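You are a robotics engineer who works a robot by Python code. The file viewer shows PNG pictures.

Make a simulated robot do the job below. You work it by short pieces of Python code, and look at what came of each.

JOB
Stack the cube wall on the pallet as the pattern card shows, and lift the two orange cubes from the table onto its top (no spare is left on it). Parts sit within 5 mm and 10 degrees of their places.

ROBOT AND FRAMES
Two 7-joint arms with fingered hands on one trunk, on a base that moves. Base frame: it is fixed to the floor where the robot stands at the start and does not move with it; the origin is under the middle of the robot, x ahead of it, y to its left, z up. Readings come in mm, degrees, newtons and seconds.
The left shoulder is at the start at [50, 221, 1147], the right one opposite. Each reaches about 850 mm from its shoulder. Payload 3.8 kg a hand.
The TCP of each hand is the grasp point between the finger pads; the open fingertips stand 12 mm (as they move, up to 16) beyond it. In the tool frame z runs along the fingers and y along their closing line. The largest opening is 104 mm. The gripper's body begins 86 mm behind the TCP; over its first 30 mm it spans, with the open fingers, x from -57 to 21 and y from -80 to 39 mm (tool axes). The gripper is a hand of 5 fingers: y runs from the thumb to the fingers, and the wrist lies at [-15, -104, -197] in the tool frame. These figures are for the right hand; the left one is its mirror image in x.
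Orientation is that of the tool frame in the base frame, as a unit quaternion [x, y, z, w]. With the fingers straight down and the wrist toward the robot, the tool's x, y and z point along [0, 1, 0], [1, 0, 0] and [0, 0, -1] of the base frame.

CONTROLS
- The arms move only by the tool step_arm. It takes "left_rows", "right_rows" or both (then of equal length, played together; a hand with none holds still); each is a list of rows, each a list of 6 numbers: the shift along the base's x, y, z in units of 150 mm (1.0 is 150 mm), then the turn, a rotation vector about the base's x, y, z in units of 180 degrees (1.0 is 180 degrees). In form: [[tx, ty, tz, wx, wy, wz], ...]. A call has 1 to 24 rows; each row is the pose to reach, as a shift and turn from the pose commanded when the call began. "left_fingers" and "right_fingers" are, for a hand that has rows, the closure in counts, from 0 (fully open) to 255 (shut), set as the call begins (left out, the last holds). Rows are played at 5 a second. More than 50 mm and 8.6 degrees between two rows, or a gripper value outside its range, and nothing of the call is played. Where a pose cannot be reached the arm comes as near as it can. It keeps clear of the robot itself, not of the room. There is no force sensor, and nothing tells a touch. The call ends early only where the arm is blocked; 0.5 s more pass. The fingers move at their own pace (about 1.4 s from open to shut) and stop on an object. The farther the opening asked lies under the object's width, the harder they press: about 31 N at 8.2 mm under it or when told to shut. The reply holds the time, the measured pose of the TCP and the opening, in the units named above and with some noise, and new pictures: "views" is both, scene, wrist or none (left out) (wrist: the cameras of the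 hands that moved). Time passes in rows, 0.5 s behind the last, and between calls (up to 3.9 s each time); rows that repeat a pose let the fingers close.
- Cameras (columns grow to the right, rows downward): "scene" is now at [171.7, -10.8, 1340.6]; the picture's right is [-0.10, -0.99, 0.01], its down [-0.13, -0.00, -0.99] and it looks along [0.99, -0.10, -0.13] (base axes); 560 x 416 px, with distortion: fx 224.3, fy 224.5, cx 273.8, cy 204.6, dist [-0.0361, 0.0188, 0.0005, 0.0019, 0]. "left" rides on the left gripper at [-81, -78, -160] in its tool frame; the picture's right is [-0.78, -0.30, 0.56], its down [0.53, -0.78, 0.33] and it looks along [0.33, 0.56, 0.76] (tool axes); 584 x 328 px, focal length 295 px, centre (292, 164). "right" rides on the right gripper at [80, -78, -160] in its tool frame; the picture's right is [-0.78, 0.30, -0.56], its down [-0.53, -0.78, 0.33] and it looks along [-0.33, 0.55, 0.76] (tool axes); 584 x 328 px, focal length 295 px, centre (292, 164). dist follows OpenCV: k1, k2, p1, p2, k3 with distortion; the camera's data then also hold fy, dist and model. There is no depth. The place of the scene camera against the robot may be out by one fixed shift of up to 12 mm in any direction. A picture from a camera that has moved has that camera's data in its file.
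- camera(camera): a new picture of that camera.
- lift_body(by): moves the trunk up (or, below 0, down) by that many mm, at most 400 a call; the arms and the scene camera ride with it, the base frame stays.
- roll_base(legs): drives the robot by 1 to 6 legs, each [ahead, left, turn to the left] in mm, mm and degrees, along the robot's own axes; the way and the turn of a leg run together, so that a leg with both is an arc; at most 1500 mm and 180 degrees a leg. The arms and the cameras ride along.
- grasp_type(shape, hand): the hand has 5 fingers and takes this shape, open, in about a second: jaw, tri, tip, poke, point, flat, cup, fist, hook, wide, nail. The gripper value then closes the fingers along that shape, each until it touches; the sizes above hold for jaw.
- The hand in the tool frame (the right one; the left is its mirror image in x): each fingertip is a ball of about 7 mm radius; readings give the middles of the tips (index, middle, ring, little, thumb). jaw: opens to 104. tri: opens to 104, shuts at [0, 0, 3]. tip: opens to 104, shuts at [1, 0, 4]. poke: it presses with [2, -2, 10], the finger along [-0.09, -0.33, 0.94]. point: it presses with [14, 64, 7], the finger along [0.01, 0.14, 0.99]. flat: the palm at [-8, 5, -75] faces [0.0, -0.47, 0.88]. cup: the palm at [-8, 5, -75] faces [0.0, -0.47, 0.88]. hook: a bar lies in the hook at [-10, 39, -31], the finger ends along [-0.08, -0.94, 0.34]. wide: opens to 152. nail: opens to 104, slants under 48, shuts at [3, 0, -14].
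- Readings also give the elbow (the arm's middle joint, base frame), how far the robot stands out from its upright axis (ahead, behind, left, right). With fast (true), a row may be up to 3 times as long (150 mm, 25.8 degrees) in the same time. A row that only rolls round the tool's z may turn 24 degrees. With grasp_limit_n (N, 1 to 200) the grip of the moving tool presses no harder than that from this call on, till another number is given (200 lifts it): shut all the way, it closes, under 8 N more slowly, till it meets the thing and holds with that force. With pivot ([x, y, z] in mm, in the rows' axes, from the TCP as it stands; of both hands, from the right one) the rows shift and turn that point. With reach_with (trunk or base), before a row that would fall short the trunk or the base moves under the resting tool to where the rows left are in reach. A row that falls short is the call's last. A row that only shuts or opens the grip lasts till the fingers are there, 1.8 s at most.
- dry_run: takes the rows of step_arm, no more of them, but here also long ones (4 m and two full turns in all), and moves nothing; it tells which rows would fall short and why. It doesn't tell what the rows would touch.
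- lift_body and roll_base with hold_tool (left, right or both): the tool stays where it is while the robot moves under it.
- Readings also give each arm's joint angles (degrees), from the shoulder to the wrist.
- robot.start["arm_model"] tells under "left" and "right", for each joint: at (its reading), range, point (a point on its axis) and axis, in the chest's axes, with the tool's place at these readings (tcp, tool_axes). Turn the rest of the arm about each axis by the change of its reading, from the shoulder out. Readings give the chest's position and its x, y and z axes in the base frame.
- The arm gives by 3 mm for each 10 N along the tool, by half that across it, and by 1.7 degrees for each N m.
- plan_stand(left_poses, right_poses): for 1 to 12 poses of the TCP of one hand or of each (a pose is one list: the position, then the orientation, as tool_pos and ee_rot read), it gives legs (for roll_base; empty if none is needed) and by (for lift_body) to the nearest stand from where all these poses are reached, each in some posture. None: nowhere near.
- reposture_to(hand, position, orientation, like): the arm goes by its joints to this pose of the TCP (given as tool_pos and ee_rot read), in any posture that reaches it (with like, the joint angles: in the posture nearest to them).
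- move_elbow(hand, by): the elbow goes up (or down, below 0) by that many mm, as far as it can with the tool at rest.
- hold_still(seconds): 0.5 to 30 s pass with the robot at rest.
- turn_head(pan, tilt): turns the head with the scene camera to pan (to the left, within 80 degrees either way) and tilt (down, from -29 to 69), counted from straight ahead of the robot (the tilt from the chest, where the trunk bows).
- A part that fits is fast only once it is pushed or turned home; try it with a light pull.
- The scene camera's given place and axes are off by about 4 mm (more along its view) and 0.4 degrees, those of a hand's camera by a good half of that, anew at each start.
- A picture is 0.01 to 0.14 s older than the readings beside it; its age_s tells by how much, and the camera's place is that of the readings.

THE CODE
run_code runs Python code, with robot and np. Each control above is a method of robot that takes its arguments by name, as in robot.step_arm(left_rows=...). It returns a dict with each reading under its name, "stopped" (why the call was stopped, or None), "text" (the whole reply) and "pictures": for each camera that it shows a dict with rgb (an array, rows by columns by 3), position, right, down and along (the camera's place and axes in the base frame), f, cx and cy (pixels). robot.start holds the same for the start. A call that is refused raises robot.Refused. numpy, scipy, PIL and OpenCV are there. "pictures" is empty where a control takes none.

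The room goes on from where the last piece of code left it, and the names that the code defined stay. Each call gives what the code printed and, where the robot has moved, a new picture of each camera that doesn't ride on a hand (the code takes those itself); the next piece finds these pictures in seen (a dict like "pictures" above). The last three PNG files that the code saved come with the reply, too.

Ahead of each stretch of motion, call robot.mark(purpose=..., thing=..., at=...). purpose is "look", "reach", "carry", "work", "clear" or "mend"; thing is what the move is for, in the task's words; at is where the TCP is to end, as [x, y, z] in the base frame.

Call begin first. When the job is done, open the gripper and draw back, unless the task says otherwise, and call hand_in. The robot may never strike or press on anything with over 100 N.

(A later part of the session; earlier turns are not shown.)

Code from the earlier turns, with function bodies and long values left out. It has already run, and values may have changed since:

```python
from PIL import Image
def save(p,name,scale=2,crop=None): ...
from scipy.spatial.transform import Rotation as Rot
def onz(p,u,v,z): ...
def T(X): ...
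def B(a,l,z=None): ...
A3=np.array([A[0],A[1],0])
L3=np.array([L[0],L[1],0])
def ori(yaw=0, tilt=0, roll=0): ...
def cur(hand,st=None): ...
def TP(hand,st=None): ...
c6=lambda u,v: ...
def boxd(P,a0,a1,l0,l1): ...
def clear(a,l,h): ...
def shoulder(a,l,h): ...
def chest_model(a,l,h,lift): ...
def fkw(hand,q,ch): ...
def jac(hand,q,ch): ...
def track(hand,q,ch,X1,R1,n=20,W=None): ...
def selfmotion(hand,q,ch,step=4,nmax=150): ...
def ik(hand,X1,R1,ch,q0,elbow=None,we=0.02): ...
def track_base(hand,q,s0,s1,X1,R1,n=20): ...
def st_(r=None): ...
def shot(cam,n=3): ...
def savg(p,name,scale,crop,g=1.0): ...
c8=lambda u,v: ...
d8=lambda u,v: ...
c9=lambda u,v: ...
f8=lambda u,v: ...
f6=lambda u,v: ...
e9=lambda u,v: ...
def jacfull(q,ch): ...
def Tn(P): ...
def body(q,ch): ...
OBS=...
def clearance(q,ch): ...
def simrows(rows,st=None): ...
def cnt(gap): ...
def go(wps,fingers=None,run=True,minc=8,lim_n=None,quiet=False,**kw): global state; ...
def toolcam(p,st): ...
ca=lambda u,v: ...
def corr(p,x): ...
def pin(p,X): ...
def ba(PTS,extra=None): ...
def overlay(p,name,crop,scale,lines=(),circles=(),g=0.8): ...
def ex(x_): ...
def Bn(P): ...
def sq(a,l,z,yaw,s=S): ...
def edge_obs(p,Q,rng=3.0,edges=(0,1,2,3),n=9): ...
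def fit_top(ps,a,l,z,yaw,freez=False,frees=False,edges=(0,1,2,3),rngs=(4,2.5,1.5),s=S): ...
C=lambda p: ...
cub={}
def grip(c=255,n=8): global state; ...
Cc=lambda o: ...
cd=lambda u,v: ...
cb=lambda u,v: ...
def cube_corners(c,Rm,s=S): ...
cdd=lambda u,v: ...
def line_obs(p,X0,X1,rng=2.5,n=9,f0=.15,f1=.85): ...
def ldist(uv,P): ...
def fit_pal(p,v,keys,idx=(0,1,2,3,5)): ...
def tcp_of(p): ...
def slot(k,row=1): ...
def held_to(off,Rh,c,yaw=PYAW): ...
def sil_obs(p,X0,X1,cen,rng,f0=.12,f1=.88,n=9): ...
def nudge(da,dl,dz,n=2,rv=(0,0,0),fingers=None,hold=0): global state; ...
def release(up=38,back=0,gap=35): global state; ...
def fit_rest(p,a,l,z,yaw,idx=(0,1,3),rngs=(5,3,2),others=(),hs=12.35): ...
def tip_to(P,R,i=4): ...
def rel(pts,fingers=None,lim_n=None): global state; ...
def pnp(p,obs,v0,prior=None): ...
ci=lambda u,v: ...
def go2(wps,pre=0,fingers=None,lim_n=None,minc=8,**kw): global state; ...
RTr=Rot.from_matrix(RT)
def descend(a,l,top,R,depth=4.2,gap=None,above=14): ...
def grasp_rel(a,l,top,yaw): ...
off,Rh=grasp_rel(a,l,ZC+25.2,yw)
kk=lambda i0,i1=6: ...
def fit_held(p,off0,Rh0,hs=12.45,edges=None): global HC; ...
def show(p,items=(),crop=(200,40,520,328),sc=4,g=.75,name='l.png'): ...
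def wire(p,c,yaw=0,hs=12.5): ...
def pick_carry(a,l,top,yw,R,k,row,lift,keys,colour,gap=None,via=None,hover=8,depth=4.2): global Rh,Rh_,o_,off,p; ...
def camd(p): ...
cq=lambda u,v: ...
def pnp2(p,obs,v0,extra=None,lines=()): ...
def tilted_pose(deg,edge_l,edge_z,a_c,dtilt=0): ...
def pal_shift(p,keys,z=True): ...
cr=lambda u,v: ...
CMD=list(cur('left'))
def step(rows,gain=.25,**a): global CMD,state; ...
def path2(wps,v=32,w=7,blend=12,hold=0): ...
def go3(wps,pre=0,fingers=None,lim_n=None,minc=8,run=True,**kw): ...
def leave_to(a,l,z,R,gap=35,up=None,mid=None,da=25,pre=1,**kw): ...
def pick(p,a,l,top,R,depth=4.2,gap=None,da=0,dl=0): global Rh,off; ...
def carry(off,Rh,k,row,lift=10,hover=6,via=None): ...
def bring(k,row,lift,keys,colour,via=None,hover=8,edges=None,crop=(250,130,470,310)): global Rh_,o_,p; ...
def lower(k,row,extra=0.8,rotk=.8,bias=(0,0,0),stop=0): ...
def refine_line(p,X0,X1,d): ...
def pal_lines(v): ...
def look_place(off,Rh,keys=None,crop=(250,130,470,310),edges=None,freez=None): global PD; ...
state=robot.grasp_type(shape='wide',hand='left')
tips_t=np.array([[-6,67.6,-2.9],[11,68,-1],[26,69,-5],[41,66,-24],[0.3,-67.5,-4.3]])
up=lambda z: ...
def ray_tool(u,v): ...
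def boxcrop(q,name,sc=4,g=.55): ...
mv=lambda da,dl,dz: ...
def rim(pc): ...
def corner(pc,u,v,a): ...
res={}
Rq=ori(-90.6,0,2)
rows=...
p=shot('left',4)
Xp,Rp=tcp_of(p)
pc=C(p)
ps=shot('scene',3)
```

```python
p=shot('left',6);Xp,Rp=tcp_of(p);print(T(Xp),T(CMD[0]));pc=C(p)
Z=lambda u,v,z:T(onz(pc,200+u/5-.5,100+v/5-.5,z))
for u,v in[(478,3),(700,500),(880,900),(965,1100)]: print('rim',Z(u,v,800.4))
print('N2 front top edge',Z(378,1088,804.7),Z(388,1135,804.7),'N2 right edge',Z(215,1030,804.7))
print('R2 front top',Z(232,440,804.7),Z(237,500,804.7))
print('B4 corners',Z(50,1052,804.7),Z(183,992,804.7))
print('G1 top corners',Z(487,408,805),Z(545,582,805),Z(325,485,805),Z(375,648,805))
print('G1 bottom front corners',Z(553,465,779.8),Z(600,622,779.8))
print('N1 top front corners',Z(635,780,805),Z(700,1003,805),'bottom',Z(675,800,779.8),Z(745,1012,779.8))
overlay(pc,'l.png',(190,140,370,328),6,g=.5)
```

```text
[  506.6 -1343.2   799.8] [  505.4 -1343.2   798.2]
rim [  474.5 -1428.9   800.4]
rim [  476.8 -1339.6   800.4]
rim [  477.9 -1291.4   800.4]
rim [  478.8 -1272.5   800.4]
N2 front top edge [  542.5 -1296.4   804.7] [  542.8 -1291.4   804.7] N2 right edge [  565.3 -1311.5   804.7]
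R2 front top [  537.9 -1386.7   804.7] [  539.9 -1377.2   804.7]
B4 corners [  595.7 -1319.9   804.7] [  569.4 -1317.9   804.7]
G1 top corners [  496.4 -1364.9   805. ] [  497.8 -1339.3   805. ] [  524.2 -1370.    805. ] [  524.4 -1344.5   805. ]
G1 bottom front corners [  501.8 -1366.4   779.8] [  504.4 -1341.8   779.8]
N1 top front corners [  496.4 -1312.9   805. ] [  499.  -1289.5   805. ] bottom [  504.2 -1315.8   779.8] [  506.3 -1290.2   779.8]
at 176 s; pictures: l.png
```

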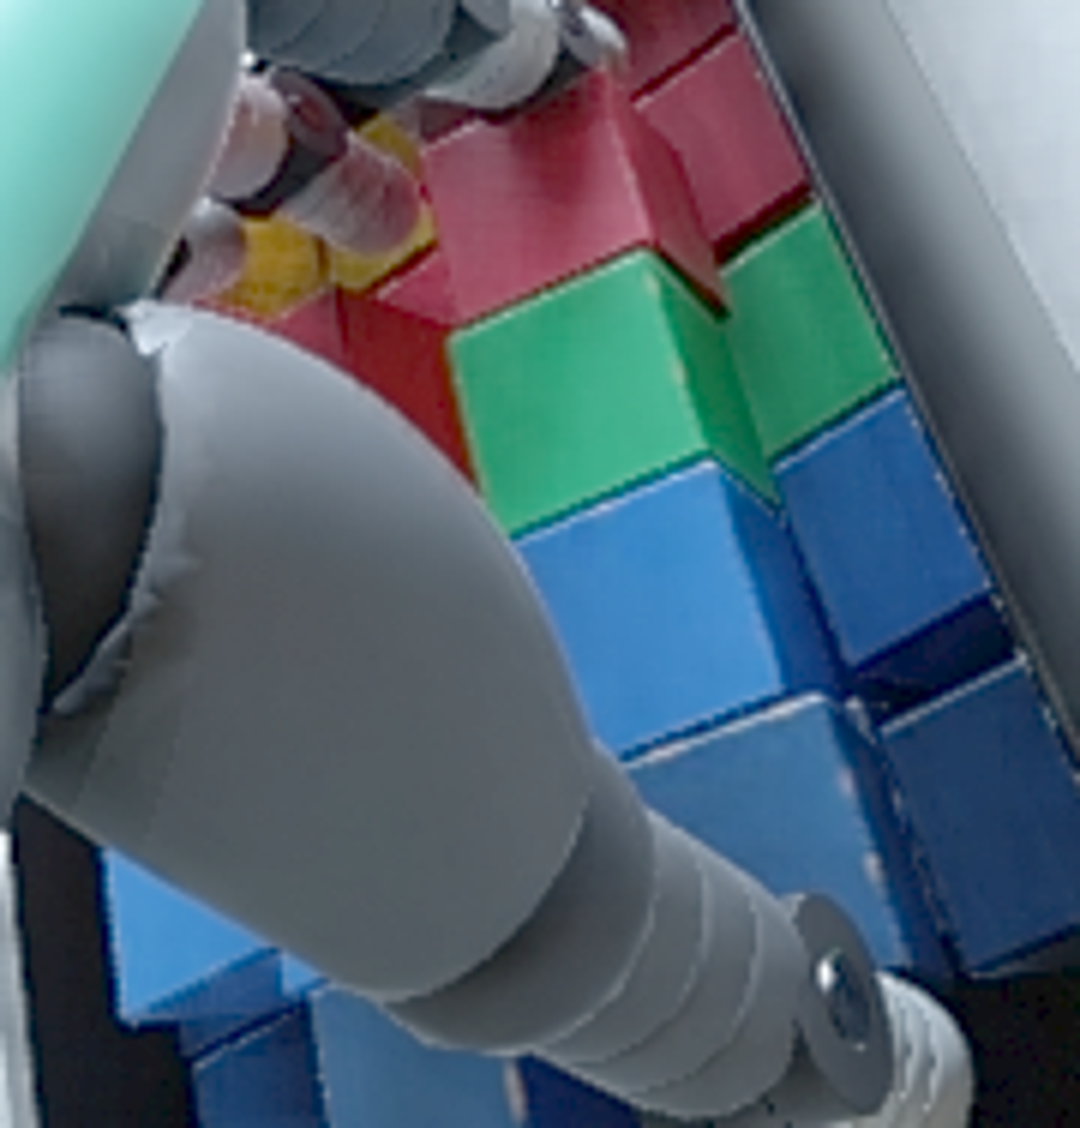

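```python
robot.mark(purpose='mend',thing='front row: lift it out of the joint and widen the finger gap',at=B(501,-1343,804).tolist())
step([mv(1,0,0),mv(3,0,1.5),mv(4,0,4.5),mv(4.5,0,6.5)],left_fingers=int(255*(1-94/152)),grasp_limit_n=12)
print(state['left_fingertips'])
p0_=p
p=shot('left',4);Xp,Rp=tcp_of(p);print(T(Xp));pc=C(p)
im=np.hstack([p0_['rgb'][130:328,220:370],p['rgb'][130:328,220:370]])
Image.fromarray((255*(im/255.)**.55).astype(np.uint8)).resize((300*5,198*5),Image.BICUBIC).save('l.png')
ps=shot('scene',3); save(ps,'s0.png',8,(225,160,335,260))
```

```text
stopped None | t 176.8 | TCP [  508.8 -1341.2   804.5] gap 97.5 | q [ 86.  98. -61.  94. 116. -63. -42.] elbow [ 301. -994.  983.] | base [ -188.3 -1185.2] -56.5 trunk [-74.0, 383.0]
   off cmd [-1.   1.9 -0.2] tips [-5.8, 56.9, 3.3] [1.0, -59.3, 0.4]
[[-5.8, 56.9, 3.3], [11.5, 55.9, 3.5], [26.4, 55.1, 0.3], [42.6, 55.1, -17.0], [1.0, -59.3, 0.4]]
[  511.2 -1342.4   805.2]
at 178 s; pictures: scene, l.png, s0.png
```

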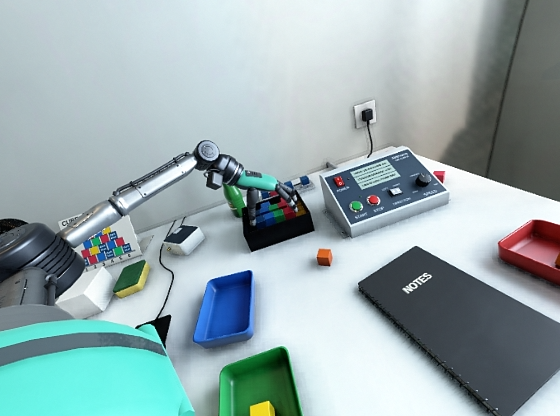

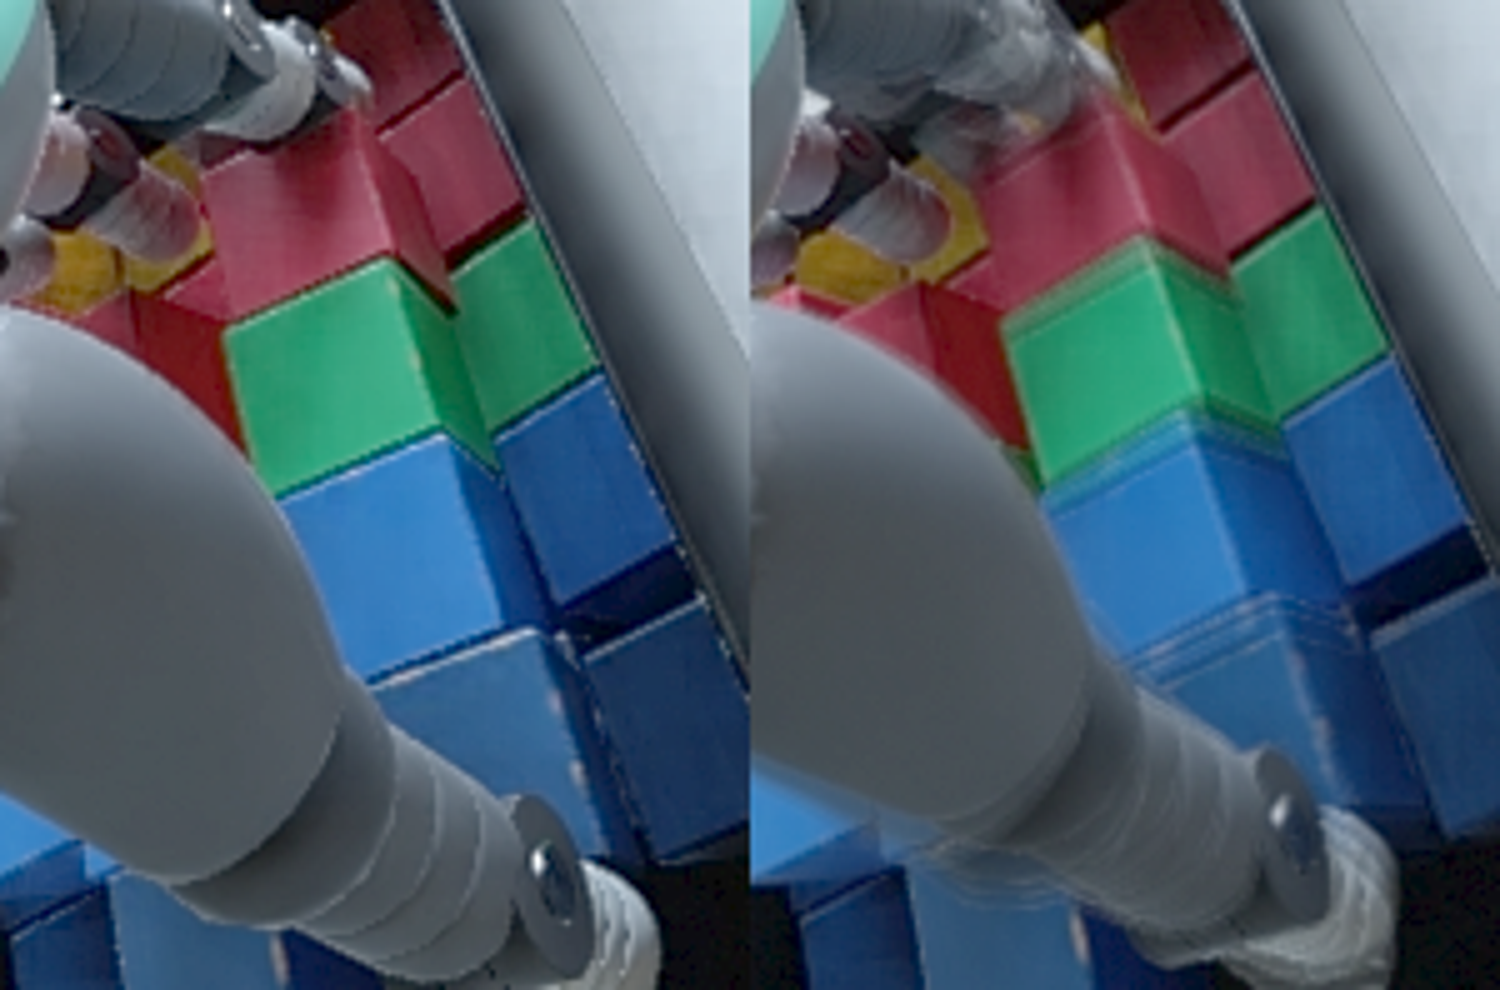

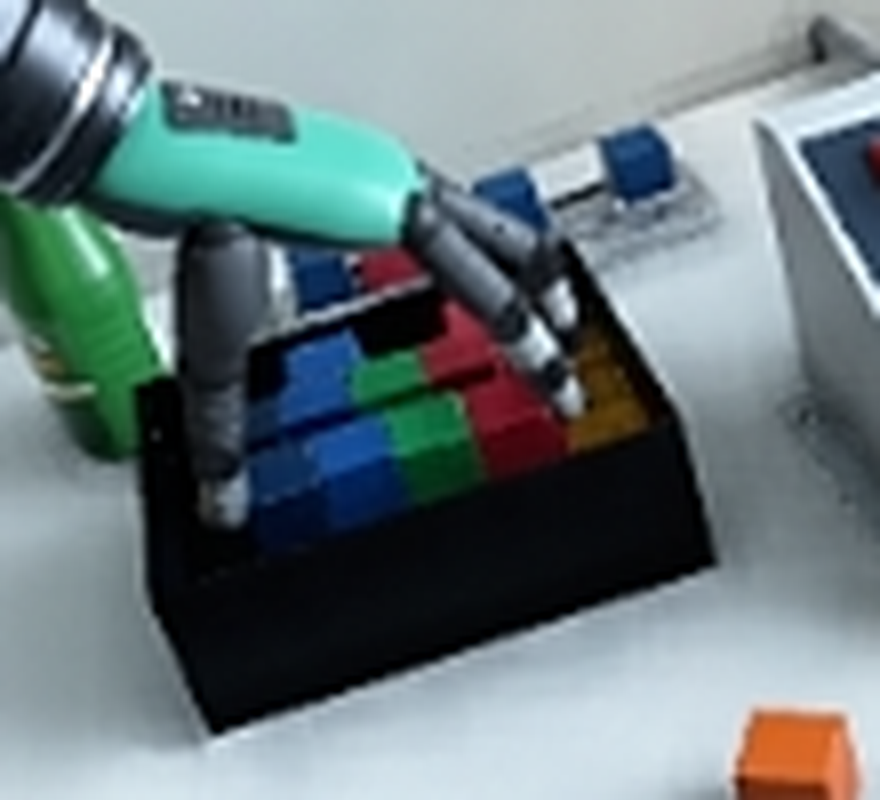

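```python
r=robot.camera(camera='left');print(r['text'][:900])
p=shot('left',4);Xp,Rp=tcp_of(p);print(T(Xp));pc=C(p)
res={}
for k,l in [('R1',-1382),('G1',-1357),('B1',-1332),('N1',-1307)]:
    res[k]=fit_top(pc,515,l,804.7,-3);print(k,res[k])
overlay(pc,'l.png',(190,120,390,328),5,[(pin(pc,sq(*v[0])),(255,255,0)) for v in res.values()],g=.55)
```

```text
taken
[  510.9 -1342.8   805.3]
R1 (array([  515.2, -1384.4,   804.7,    -4. ,    25. ]), 0.12, [[0, 1, 3, 9]])
G1 (array([  514.9, -1358.8,   804.7,    -3.8,    25. ]), 0.09, [[0, 9, 9, 9]])
B1 (array([  517.2, -1332.8,   804.7,    -2.2,    25. ]), 0.15, [[9, 9, 6, 8]])
N1 (array([  514.8, -1307. ,   804.7,    -1.8,    25. ]), 0.13, [[7, 5, 0, 0]])
at 178 s; pictures: l.png
```

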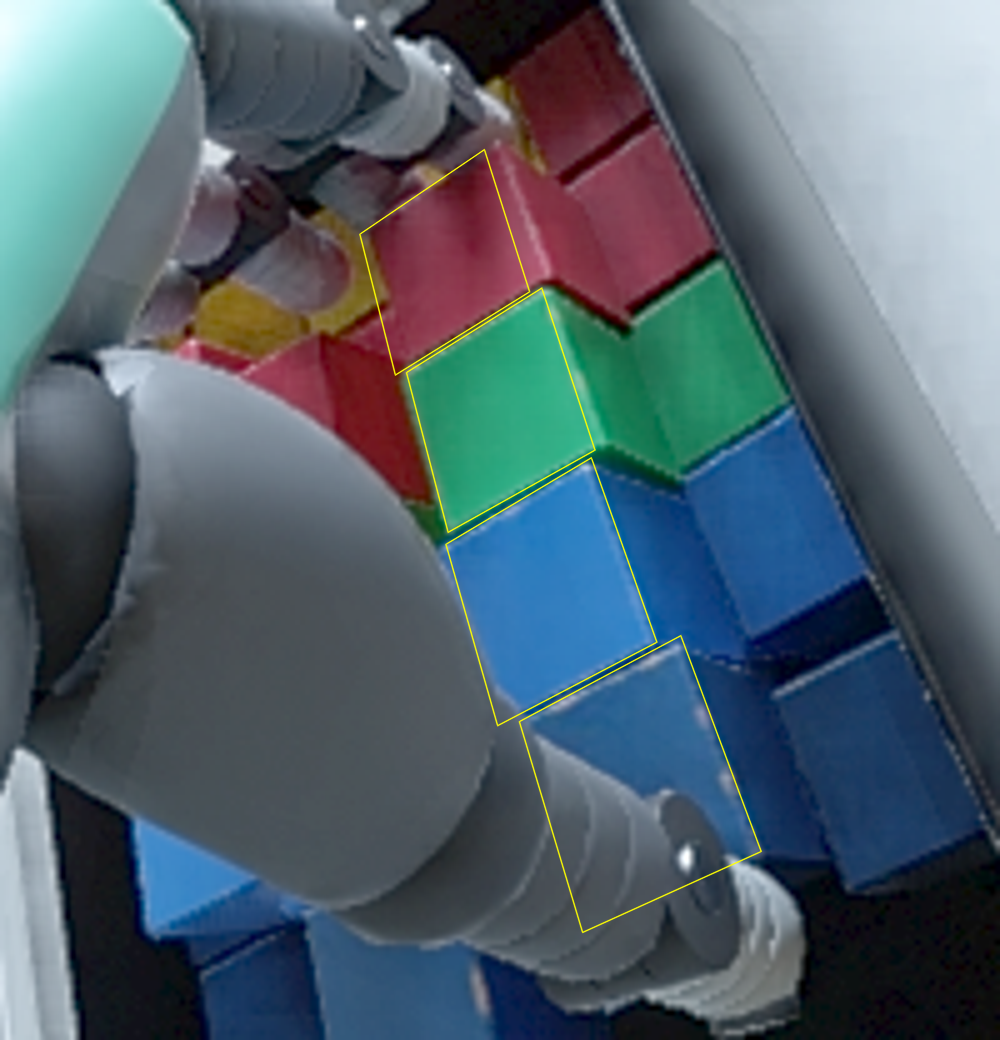

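```python
Z=lambda u,v,z:T(onz(pc,190+u/5-.5,120+v/5-.5,z)).round(1)
print('N2 front top',Z(476,965,804.7),Z(490,1030,804.7),'back right',Z(307,917,804.7))
print('R2 front right corner',Z(324,337,804.7),'back right',Z(243,376,804.7),'R3 front right',Z(190,342,804.7))
print('B4',Z(146,936,804.7),Z(250,880,804.7))
print('lower N1 back edge',Z(776,694,779.8),Z(850,890,779.8),'lower gaps yellow',Z(305,330,779.8),Z(515,90,779.8),Z(545,165,779.8),'lower N',Z(203,968,779.8),Z(290,925,779.8))
for u,v in[(610,5),(800,400),(990,830)]: print('rim',Z(u,v,800.4))
print(fit_top(pc,553.5,-1299,804.7,-3),fit_top(pc,551,-1375,804.7,-3),fit_top(pc,582,-1330,804.7,-3))
ps=shot('scene',6)
items={'N2':(553.5,-1299),'B2':(552,-1325),'G2':(551.5,-1350),'R2':(550.5,-1375),'R3':(575.5,-1388),'B4':(582,-1330)}
save(ps,'s0.png',12,(245,190,320,235))
print(T(CMD[0]))
```

```text
N2 front top [  543.4 -1297.    804.7] [  544.  -1289.9   804.7] back right [  567.3 -1311.6   804.7]
R2 front right corner [  538.6 -1386.1   804.7] back right [  555.4 -1389.5   804.7] R3 front right [  564.3 -1401.7   804.7]
B4 [  596.8 -1320.1   804.7] [  575.7 -1319.6   804.7]
lower N1 back edge [  504.  -1314.5   779.8] [  505.3 -1290.1   779.8] lower gaps yellow [  559.5 -1408.6   779.8] [  503.9 -1422.6   779.8] [  504.3 -1405.9   779.8] lower N [  612.2 -1319.5   779.8] [  592.9 -1318.8   779.8]
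rim [  476.2 -1406.7   800.4]
rim [  477.2 -1338.3   800.4]
rim [  479.6 -1286.9   800.4]
(array([  555.6, -1299.8,   804.7,    -0.3,    25. ]), 0.11, [[5, 1, 5, 0]]) (array([  556.5, -1371.9,   804.7,    28.2,    25. ]), 0.0, [[0, 0, 0, 0]]) (array([  586. , -1332.1,   804.7,    -2.2,    25. ]), 0.0, [[0, 0, 1, 0]])
[  509.6 -1342.7   804.6]
at 178 s; pictures: s0.png
```

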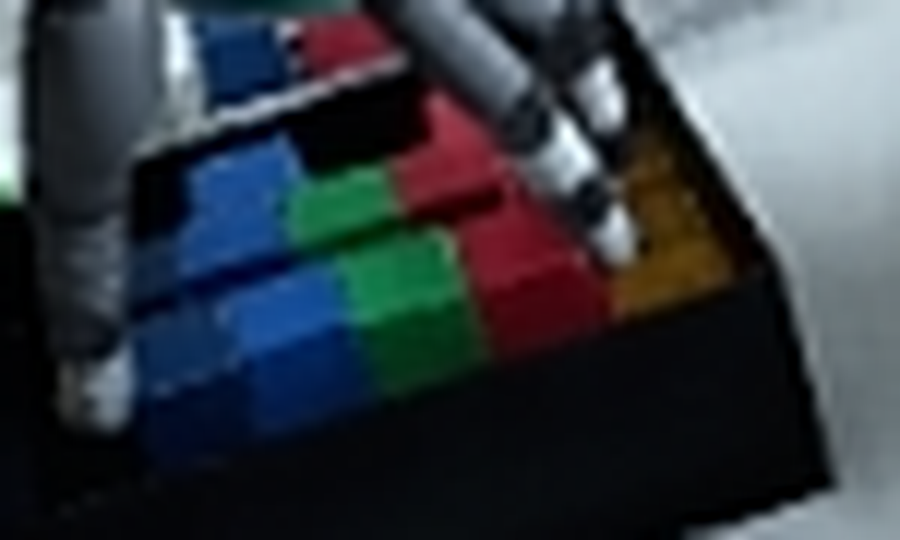

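```python
robot.mark(purpose='reach',thing='second row of cubes in the box',at=B(554.5,-1340,799.3).tolist())
Rq=ori(-95,3,26)
X,R=CMD
for t in tips_t: pass
print(np.round([T(B(554.5,-1340,799.3)+Rq.apply(t)) for t in [[-5.8,56.9,3.3],[11.5,57,3.5],[26.4,55.1,.3],[0.8,-60,.8],[-6,67.4,-2.5],[0,-67.5,-4]]],1))
go3([(B(512,-1342.5,812),R,12),(B(550,-1340,813),Rq,22),(B(554.5,-1340,799.3),Rq,9)],pre=1,fingers=int(255*(1-120/152)),w=8,blend=5,minc=4)
p=shot('left',4);Xp,Rp=tcp_of(p);print(T(Xp));pc=C(p)
res={}
for k,(a,l,y) in {'N2':(555.6,-1299.8,0),'B2':(554.5,-1325.5,-3),'G2':(553,-1351,-4),'R2':(552,-1376,-10)}.items():
    res[k]=fit_top(pc,a,l,804.7,y);print(k,res[k])
print(np.round([T(Xp+Rp.apply(t)) for t in state['left_fingertips']],1))
overlay(pc,'l.png',(200,100,420,328),5,[(pin(pc,sq(*v[0])),(255,255,0)) for v in res.values()],g=.6)
```

```text
[[  545.8 -1396.6   796.8]
 [  561.4 -1397.6   804.2]
 [  573.5 -1396.3   813.5]
 [  560.8 -1280.4   795.8]
 [  542.2 -1406.5   802.4]
 [  558.6 -1272.5   799.4]]
rows 8 clear [(11, 'box', 'hand'), (53, 'micro', 'elbow'), (64, 'conv', 'elbow')] lim 41 
stopped None | t 180.2 | TCP [  554.3 -1341.2   795.6] gap 123.4 | q [ 89. 104. -71. 102. 107. -40. -54.] elbow [ 277. -969.  995.] | base [ -188.3 -1185.2] -56.5 trunk [-74.0, 383.0]
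   off cmd [-0.2 -1.2 -3.7] tips [-6.2, 67.2, -1.6] [-0.4, -67.7, -2.6]
[  553.9 -1341.    795.9]
N2 (array([  551.7, -1297.8,   804.7,    -3.5,    25. ]), 0.19, [[7, 6, 2, 2]])
B2 (array([  553.2, -1323.9,   804.7,    -4.8,    25. ]), 0.18, [[9, 9, 9, 9]])
G2 (array([  551.7, -1349.2,   804.7,    -4. ,    25. ]), 0.37, [[9, 9, 9, 9]])
R2 (array([  548.9, -1375.2,   804.7,    -5.7,    25. ]), 0.3, [[3, 3, 8, 9]])
[[  541.8 -1407.4   798.2]
 [  557.5 -1408.1   805.1]
 [  570.8 -1409.4   814.8]
 [  576.8 -1404.    838.5]
 [  558.3 -1273.4   794.5]]
at 180 s; pictures: scene, l.png
```

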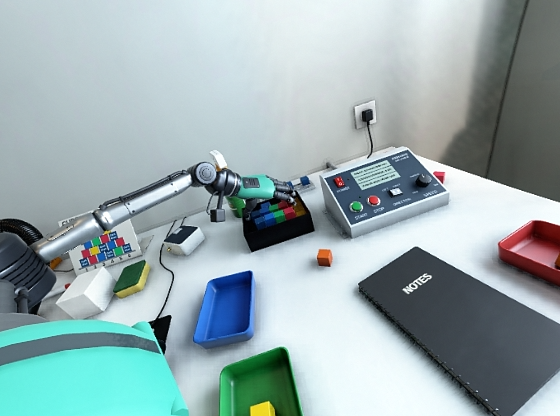

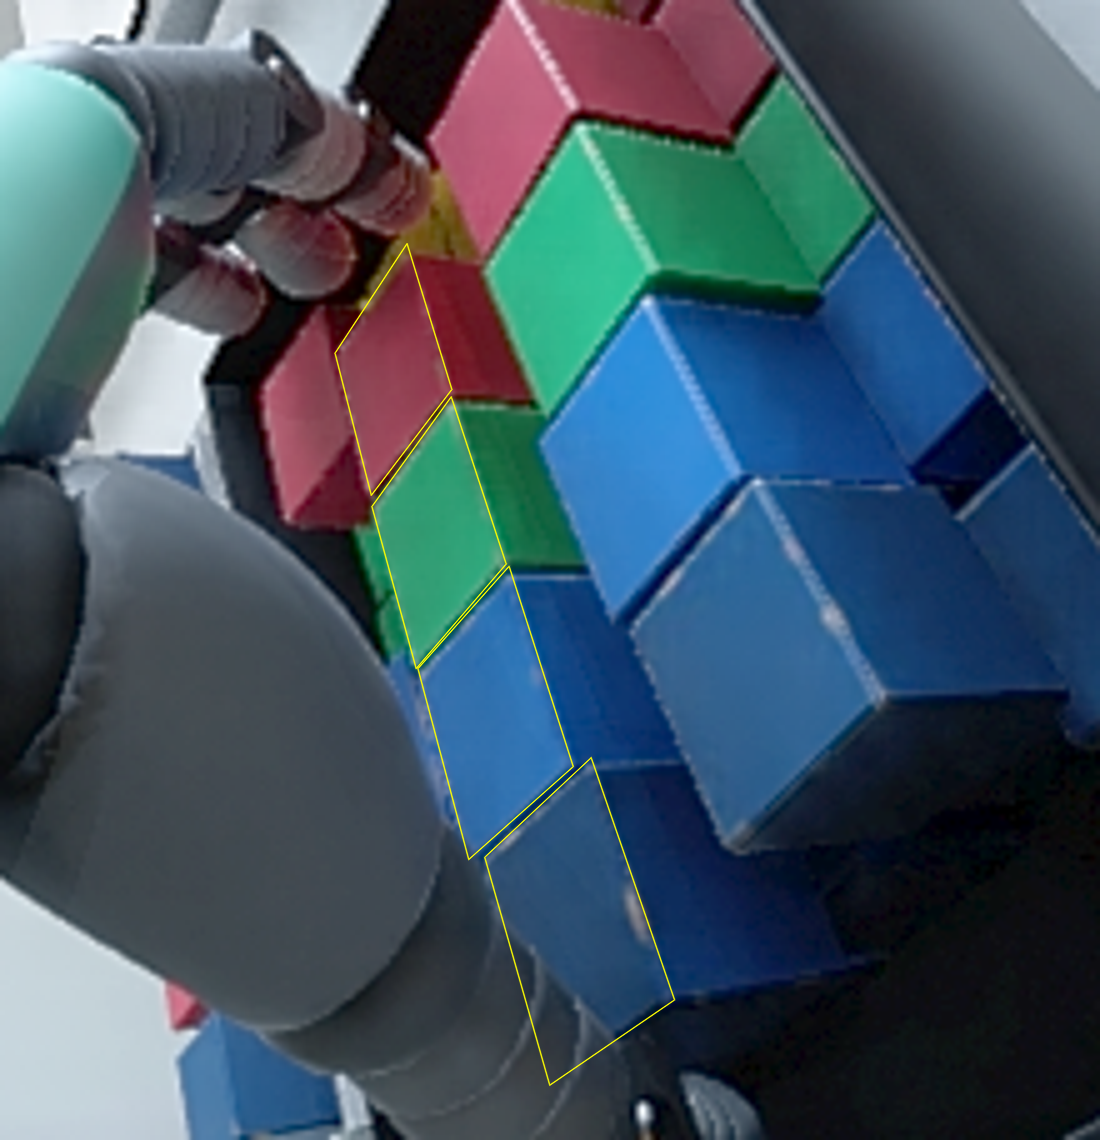

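```python
CMD=list(cur('left'))
robot.mark(purpose='work',thing='slide the second row back in the box',at=B(567,-1340,798.5).tolist())
rows=[mv(-1,1,1.5),mv(-1.5,1.5,2.7)]+[mv(-1.5,1.5,2.7)]*4+[mv(0,1.5,2.9),mv(4,1.3,3),mv(8.5,1.2,3),mv(12,1,3),mv(13,1,3)]
step(rows,left_fingers=int(255*(1-95/152)),grasp_limit_n=8)
print(state['left_fingertips'])
p=shot('left',3);Xp,Rp=tcp_of(p);print(T(Xp));pc=C(p)
res={}
for k,(a,l,y) in {'N2':(566,-1300.5,-3),'B2':(567.5,-1325.5,-3),'G2':(566,-1351,-4),'R2':(563.5,-1376,-5),'G1':(513.5,-1358.5,-4),'B1':(516,-1332.5,-2),'N1':(513.5,-1307,-2)}.items():
    res[k]=fit_top(pc,a,l,804.7,y);print(k,res[k])
overlay(pc,'l.png',(200,100,420,328),5,[(pin(pc,sq(*v[0])),(255,255,0)) for v in res.values()],g=.6)
ps=shot('scene',3); save(ps,'s0.png',8,(225,160,335,260))
```

```text
stopped None | t 182.8 | TCP [  568. -1338.   801.] gap 99.4 | q [ 90. 103. -70.  99. 108. -42. -56.] elbow [ 284. -977.  990.] | base [ -188.3 -1185.2] -56.5 trunk [-74.0, 383.0]
   off cmd [0.8 2.2 2.4] tips [-6.4, 60.3, 2.0] [-0.4, -58.2, 2.1]
[[-6.4, 60.3, 2.0], [11.2, 58.7, 3.5], [27.1, 53.9, 0.1], [41.5, 52.3, -16.7], [-0.4, -58.2, 2.1]]
[  567.5 -1340.1   800.5]
N2 (array([  566.4, -1303.1,   804.7,    -7.2,    25. ]), 0.11, [[6, 4, 1, 0]])
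B2 (array([  568. , -1328.7,   804.7,    -4.2,    25. ]), 0.21, [[9, 9, 8, 9]])
G2 (array([  567.3, -1353.8,   804.7,    -3. ,    25. ]), 0.29, [[6, 9, 9, 9]])
R2 (array([  562.8, -1378.6,   804.7,    -1.9,    25. ]), 0.03, [[0, 3, 0, 1]])
G1 (array([  512.5, -1357.5,   804.7,    -1.3,    25. ]), 0.22, [[8, 9, 9, 9]])
B1 (array([  515.6, -1332. ,   804.7,    -0.6,    25. ]), 0.24, [[9, 9, 9, 9]])
N1 (array([  513.6, -1305.8,   804.7,     1.7,    25. ]), 0.33, [[8, 7, 9, 9]])
at 183 s; pictures: scene, l.png, s0.png
```

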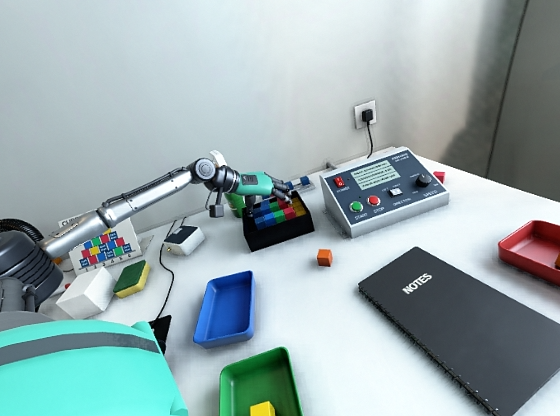

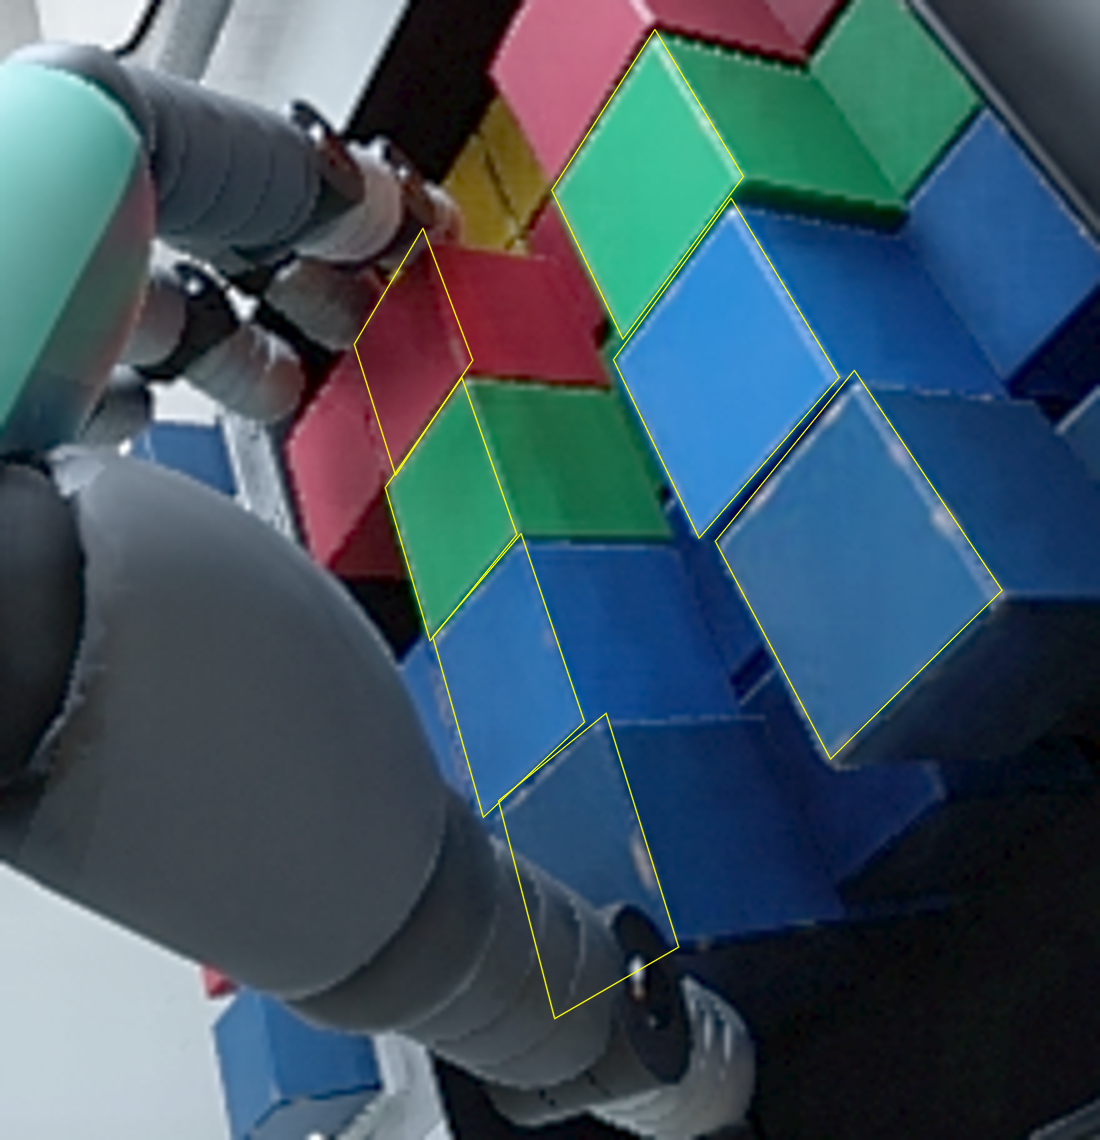

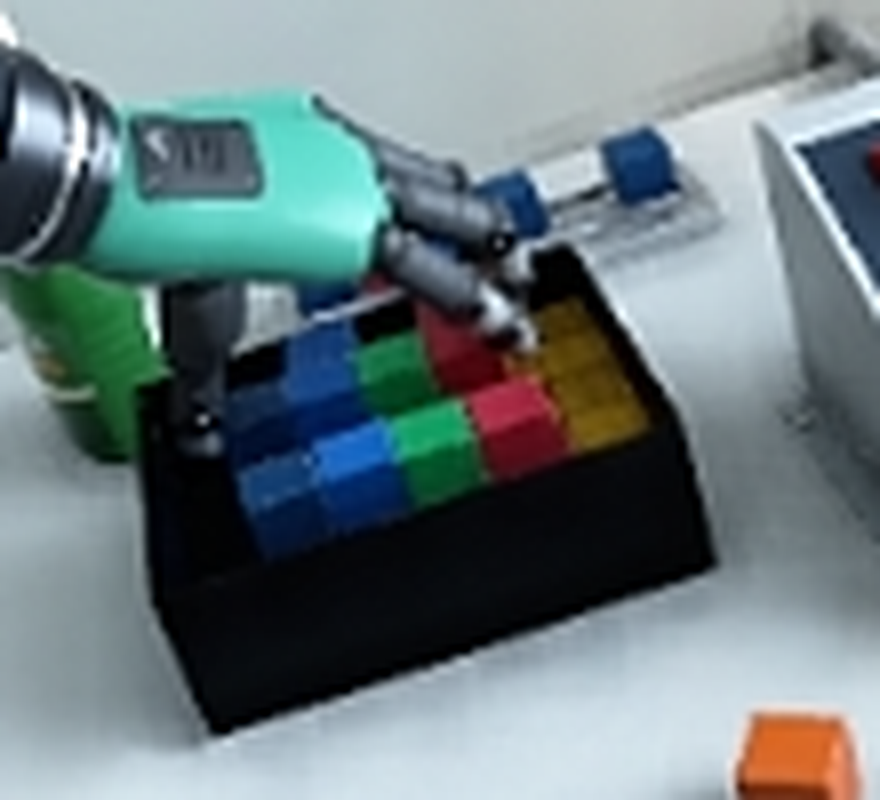

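```python
OBS['box']=(475,615,-1434,-1258,746,802)
robot.mark(purpose='reach',thing='red cube for the second row',at=B(513.5,-1383.5,800.5).tolist())
X,R=CMD;Rg=ori(-2,5,0)
go3([(B(565,-1340,818),R,14),(B(545,-1362,838),ori(-55,4,12)),(B(513.5,-1383.5,832),Rg)],pre=1,fingers=int(255*(1-116/152)),w=8,blend=10)
state=robot.grasp_type(shape='tip',hand='left');st_();print(state['left_fingertips'])
p=shot('left',3);pc=C(p);print(T(tcp_of(p)[0]),T(CMD[0]))
res={}
for k,(a,l,y) in {'R1':(514,-1383.5,-4),'G1':(513.5,-1358,-2),'B1':(516,-1332.5,-1),'N1':(514,-1306.5,0),'R2':(564,-1378.6,-2),'G2':(567.5,-1353.8,-3),'R3':(590,-1390,0)}.items():
    res[k]=fit_top(pc,a,l,804.7,y);print(k,res[k])
overlay(pc,'l.png',(180,80,480,328),4,[(pin(pc,sq(*v[0])),(255,255,0)) for v in res.values()],g=.7)
```

```text
rows 16 clear [(12, 'box', 'hand'), (40, 'conv', 'elbow'), (57, 'micro', 'elbow')] lim 22 
stopped None | t 187.3 | TCP [  512.7 -1383.    833.9] gap 116.3 | q [ 84.  85. -52. 113.  50. -92.  77.] elbow [  330. -1045.   962.] | base [ -188.3 -1185.2] -56.5 trunk [-74.0, 383.0]
   off cmd [-0.8  0.5  1.9] tips [-5.7, 64.3, -0.4] [0.8, -65.5, -1.7]
stopped None | t 188.2 | TCP [  512.7 -1382.9   833.6] gap 100.2 | q [ 84.  85. -52. 113.  50. -92.  77.] elbow [  330. -1045.   962.] | base [ -188.3 -1185.2] -56.5 trunk [-74.0, 383.0]
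[[-0.8, 54.0, 4.2], [8.8, -3.0, -43.7], [25.0, -7.0, -50.9], [36.0, -7.5, -53.7], [0.2, -60.3, 2.1]]
[  514.4 -1384.6   833.2] [  513.3 -1383.4   832.5]
R1 (array([  513.3, -1386.2,   804.7,     0.1,    25. ]), 0.21, [[9, 7, 9, 9]])
G1 (array([  514.1, -1360.1,   804.7,    -1.6,    25. ]), 0.13, [[6, 9, 9, 0]])
B1 (array([  516. , -1332.5,   804.7,    -1. ,    25. ]), 0.0, [[0, 0, 0, 0]])
N1 (array([  514.8, -1308.8,   804.7,     4.7,    25. ]), 0.0, [[0, 0, 0, 0]])
R2 (array([  566.3, -1381.5,   804.7,    -3.5,    25. ]), 0.11, [[9, 4, 6, 9]])
G2 (array([  568.5, -1355.9,   804.7,    -3.9,    25. ]), 0.21, [[5, 9, 9, 0]])
R3 (array([  592.1, -1389. ,   804.7,    -4.8,    25. ]), 0.08, [[6, 3, 8, 0]])
at 188 s; pictures: scene, l.png
```

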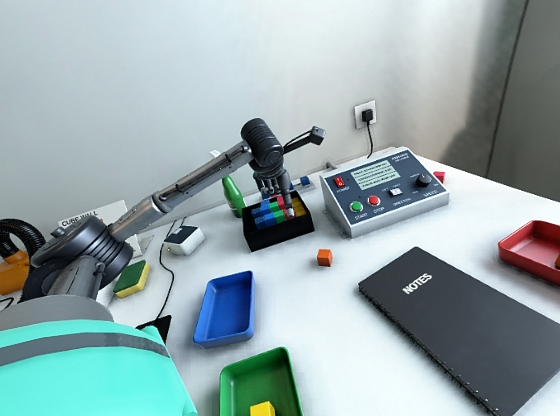

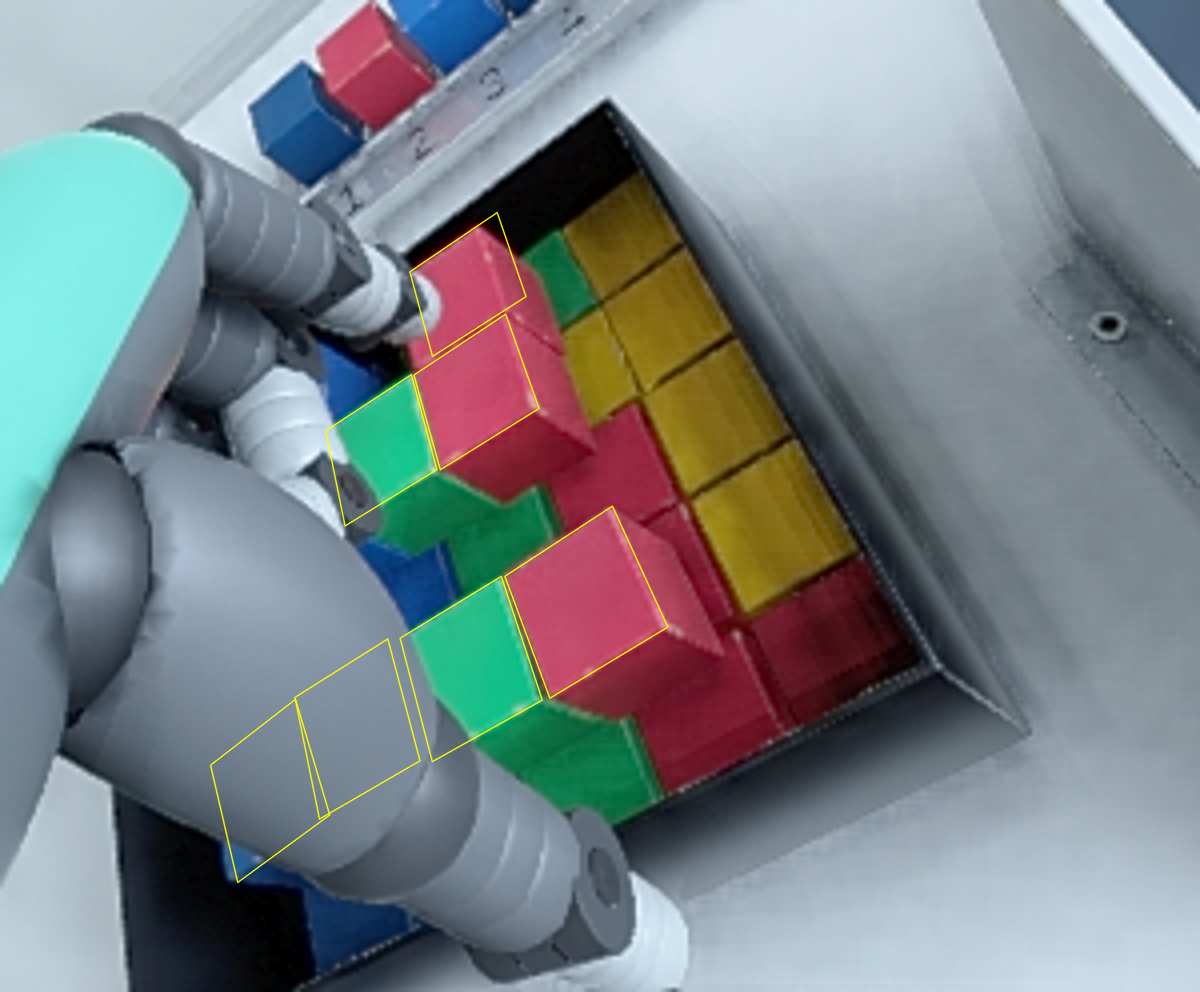

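```python
def pick(p,a,l,top,R,depth=4.2,gap=None,da=0,dl=0,pre=0,v=11,minc=8):
    global off,Rh
    d=T(tcp_of(p)[0])-T(CMD[0]);a-=d[0]*.6;l-=d[1]*.6;top-=d[2]*.3
    Xt=B(a+da,l+dl,top-depth)-R.apply([0,0,3.2])*[1,1,0];z=T(CMD[0])[2]
    wp=[(Xt+[0,0,depth+13],R)] if z>top+16 else []
    go3(wp+[(Xt,R)],fingers=None if gap is None else cnt(gap),v=v,blend=6,pre=pre,minc=minc)
    X,R1=CMD
    off=R1.inv().apply(B(a,l,top-12.5)-X);ax=R1.apply([0,1,0]);hy=np.degrees(np.arctan2(ax@L3,ax@A3))
    Rh=R1.inv()*RTr*Rot.from_euler('z',hy,degrees=True);axh=Rh.apply([1,0,0]);off=off-axh*((off-[0,0,4])@axh)
for k in ['R1','G1','R2','G2']: cub[k]=res[k][0]-np.array([.6,-.7,0,0,0])
cub['R3']=np.array([591,-1384,804.7,-4,25]);cub['B1']=np.array([516.3,-1333.3,804.7,-1,25]);cub['N1']=np.array([514.2,-1307.3,804.7,0,25])
cub['B2']=np.array([569,-1330,804.7,-4,25]);cub['N2']=np.array([567.5,-1304.4,804.7,-5,25]);cub['B4']=np.array([595,-1332,804.7,-3,25])
pick(p,513.3,-1386.2,804.7,ori(-.5,5,0),gap=33,pre=1,v=9)
bring(1.5,2,38,[('F',1),('F',2),('F',3),('F',4),('R',0)],'red',hover=8,crop=(230,110,470,320))
```

```text
rows 6 clear [(22, 'box', 'hand'), (35, 'conv', 'elbow'), (78, 'table', 'hand')] lim 23 
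stopped None | t 191.3 | TCP [  511.2 -1385.2   801.6] gap 30.3 | q [ 81.  84. -54. 113.  48. -90.  82.] elbow [  329. -1048.   953.] | base [ -188.3 -1185.2] -56.5 trunk [-74.0, 383.0]
   off cmd [-1.2  0.3  1.3] tips [-1.0, 23.0, 4.0] [-0.2, -24.1, 2.4]
rows 15 clear [(19, 'conv', 'elbow'), (21, 'box', 'hand'), (27, 'bottle', 'hand')] lim 22 
stopped None | t 195.3 | TCP [  732.4 -1355.    805.4] gap 24.2 | q [ 95.  64. -54.  53.  44. -70.  44.] elbow [  353. -1149.   940.] | base [ -188.3 -1185.2] -56.5 trunk [-74.0, 383.0]
   off cmd [0.2 2.  0.7] tips [-0.2, 17.3, 3.3] [-1.6, -19.3, 3.1]
held off [ 1.3 -0.4  9.1] centre [  733.5 -1355.8   796.5] rot [-0.4 -1.3  1.2] res 0.07 [9, 9, 9, 7, 9]
cam TCP - reply [ 0.8 -2.1  0.2] - cmd [ 0.9 -0.5  0.7]
pallet shift [-0.9 -0.4  0.3] 0.11
to go [-1.8 -1.8 -8.1]
at 195 s; pictures: scene, l.png
```

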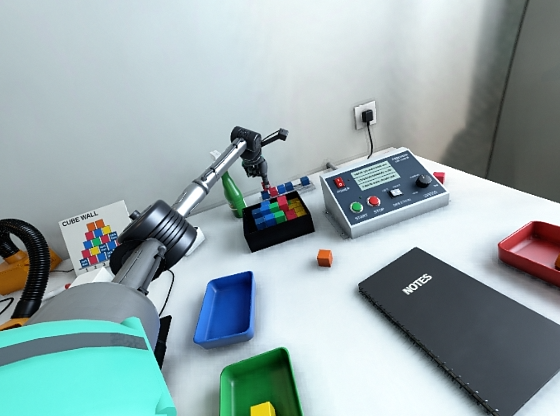

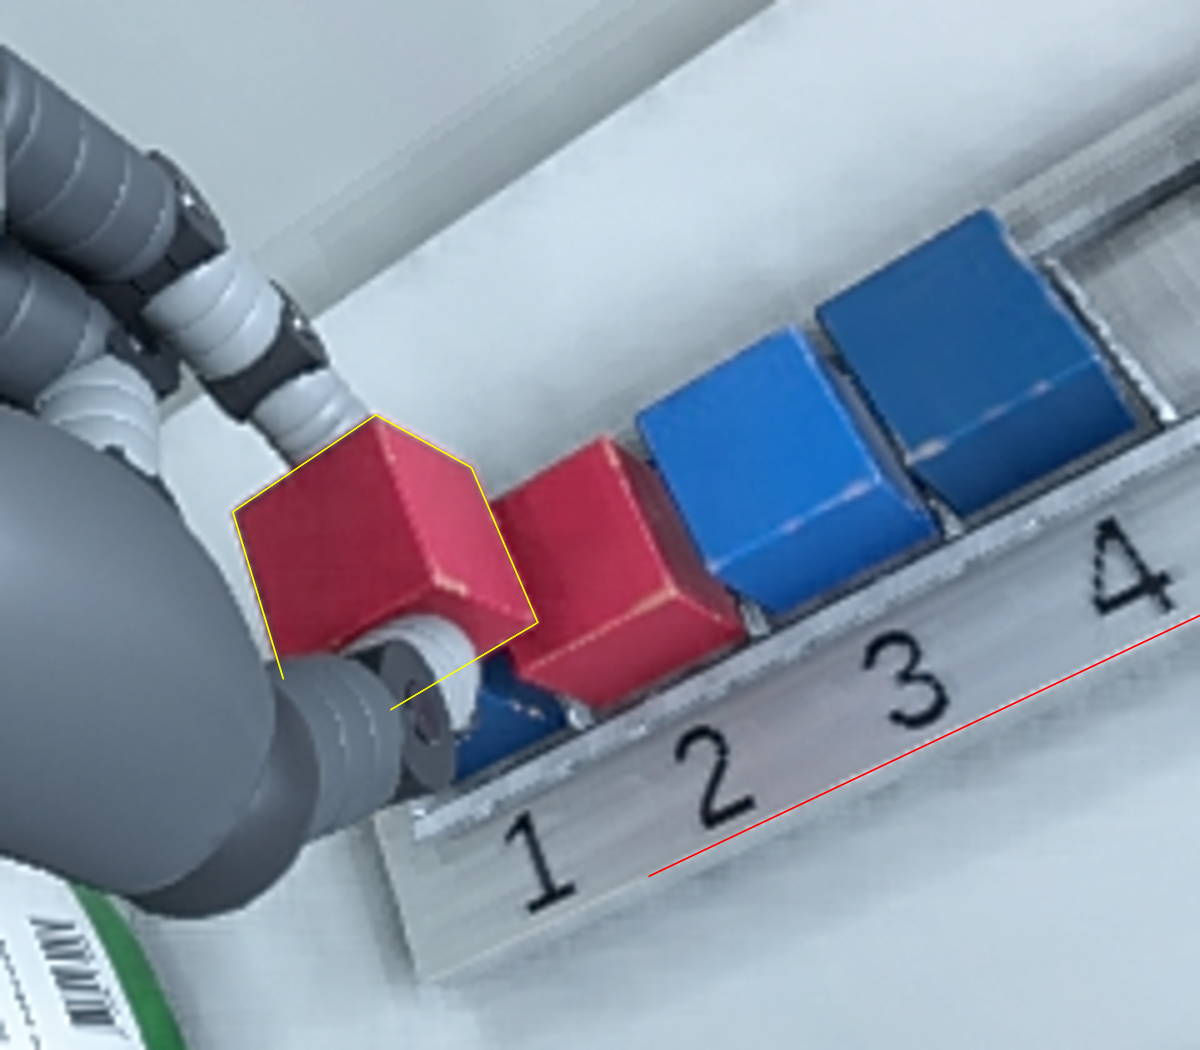

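```python
WALL={}
for k in (2,3,4):
    s=slot(k,1)+PD;v,e,n=fit_top(C(p),s[0],s[1],s[2]+12.5,0);print(k,v[:2]-s[:2],v[3],e,n)
    WALL[(k,1)]=np.array([v[0]-PD[0],v[1]-PD[1],slot(k,1)[2]+12.5,v[3]])
lower(1.5,2)
robot.mark(purpose='reach',thing='green cube for pocket 5',at=B(513.5,-1359.4,800.5).tolist())
Rg=ori(-1.5,5,-10)
leave_to(513.5,-1358,826,Rg,gap=33,up=836)
p=shot('left',3);pc=C(p);print(T(tcp_of(p)[0]),T(CMD[0]))
v=cub['G1'];r_=fit_top(pc,v[0],v[1],804.7,v[3]);print(r_)
show(p,[r_[0]],crop=(200,60,480,328))
ps=shot('scene',3); save(ps,'s0.png',10,(245,160,335,230))
```

```text
2 [ 0.6 -0.6] -0.7696134765105261 0.05 [[0, 9, 7, 1]]
3 [ 0.3 -0.5] -0.04775032860787409 0.12 [[9, 9, 9, 9]]
4 [0.1 0.8] 0.12181260779434712 0.13 [[7, 7, 9, 9]]
correction [-1.8 -1.8 -8.1] [ 0.3  1.1 -1.2]
stopped None | t 196.2 | TCP [  730.9 -1357.7   798.4] gap 23.8 | q [ 94.  63. -54.  52.  44. -69.  42.] elbow [  352. -1147.   938.] | base [ -188.3 -1185.2] -56.5 trunk [-74.0, 383.0]
   off cmd [0.3 0.6 2.4] tips [-0.2, 17.3, 3.3] [-0.5, -18.5, 2.5]
rows 12 clear [(23, 'conv', 'elbow'), (29, 'bottle', 'hand'), (34, 'neck', 'hand')] lim 25 
stopped None | t 199.7 | TCP [  512.1 -1357.8   826.6] gap 35.5 | q [ 83.  99. -56. 119.  57. -75.  84.] elbow [ 298. -990.  991.] | base [ -188.3 -1185.2] -56.5 trunk [-74.0, 383.0]
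   off cmd [-1.4  0.2  0.6] tips [0.5, 23.6, 4.4] [0.7, -24.4, 3.5]
[  512.8 -1358.8   827.1] [  513.2 -1357.9   826.1]
(array([  513.9, -1358.6,   804.7,    -1.1,    25. ]), 0.14, [[3, 0, 9, 8]])
at 200 s; pictures: scene, l.png, s0.png
```

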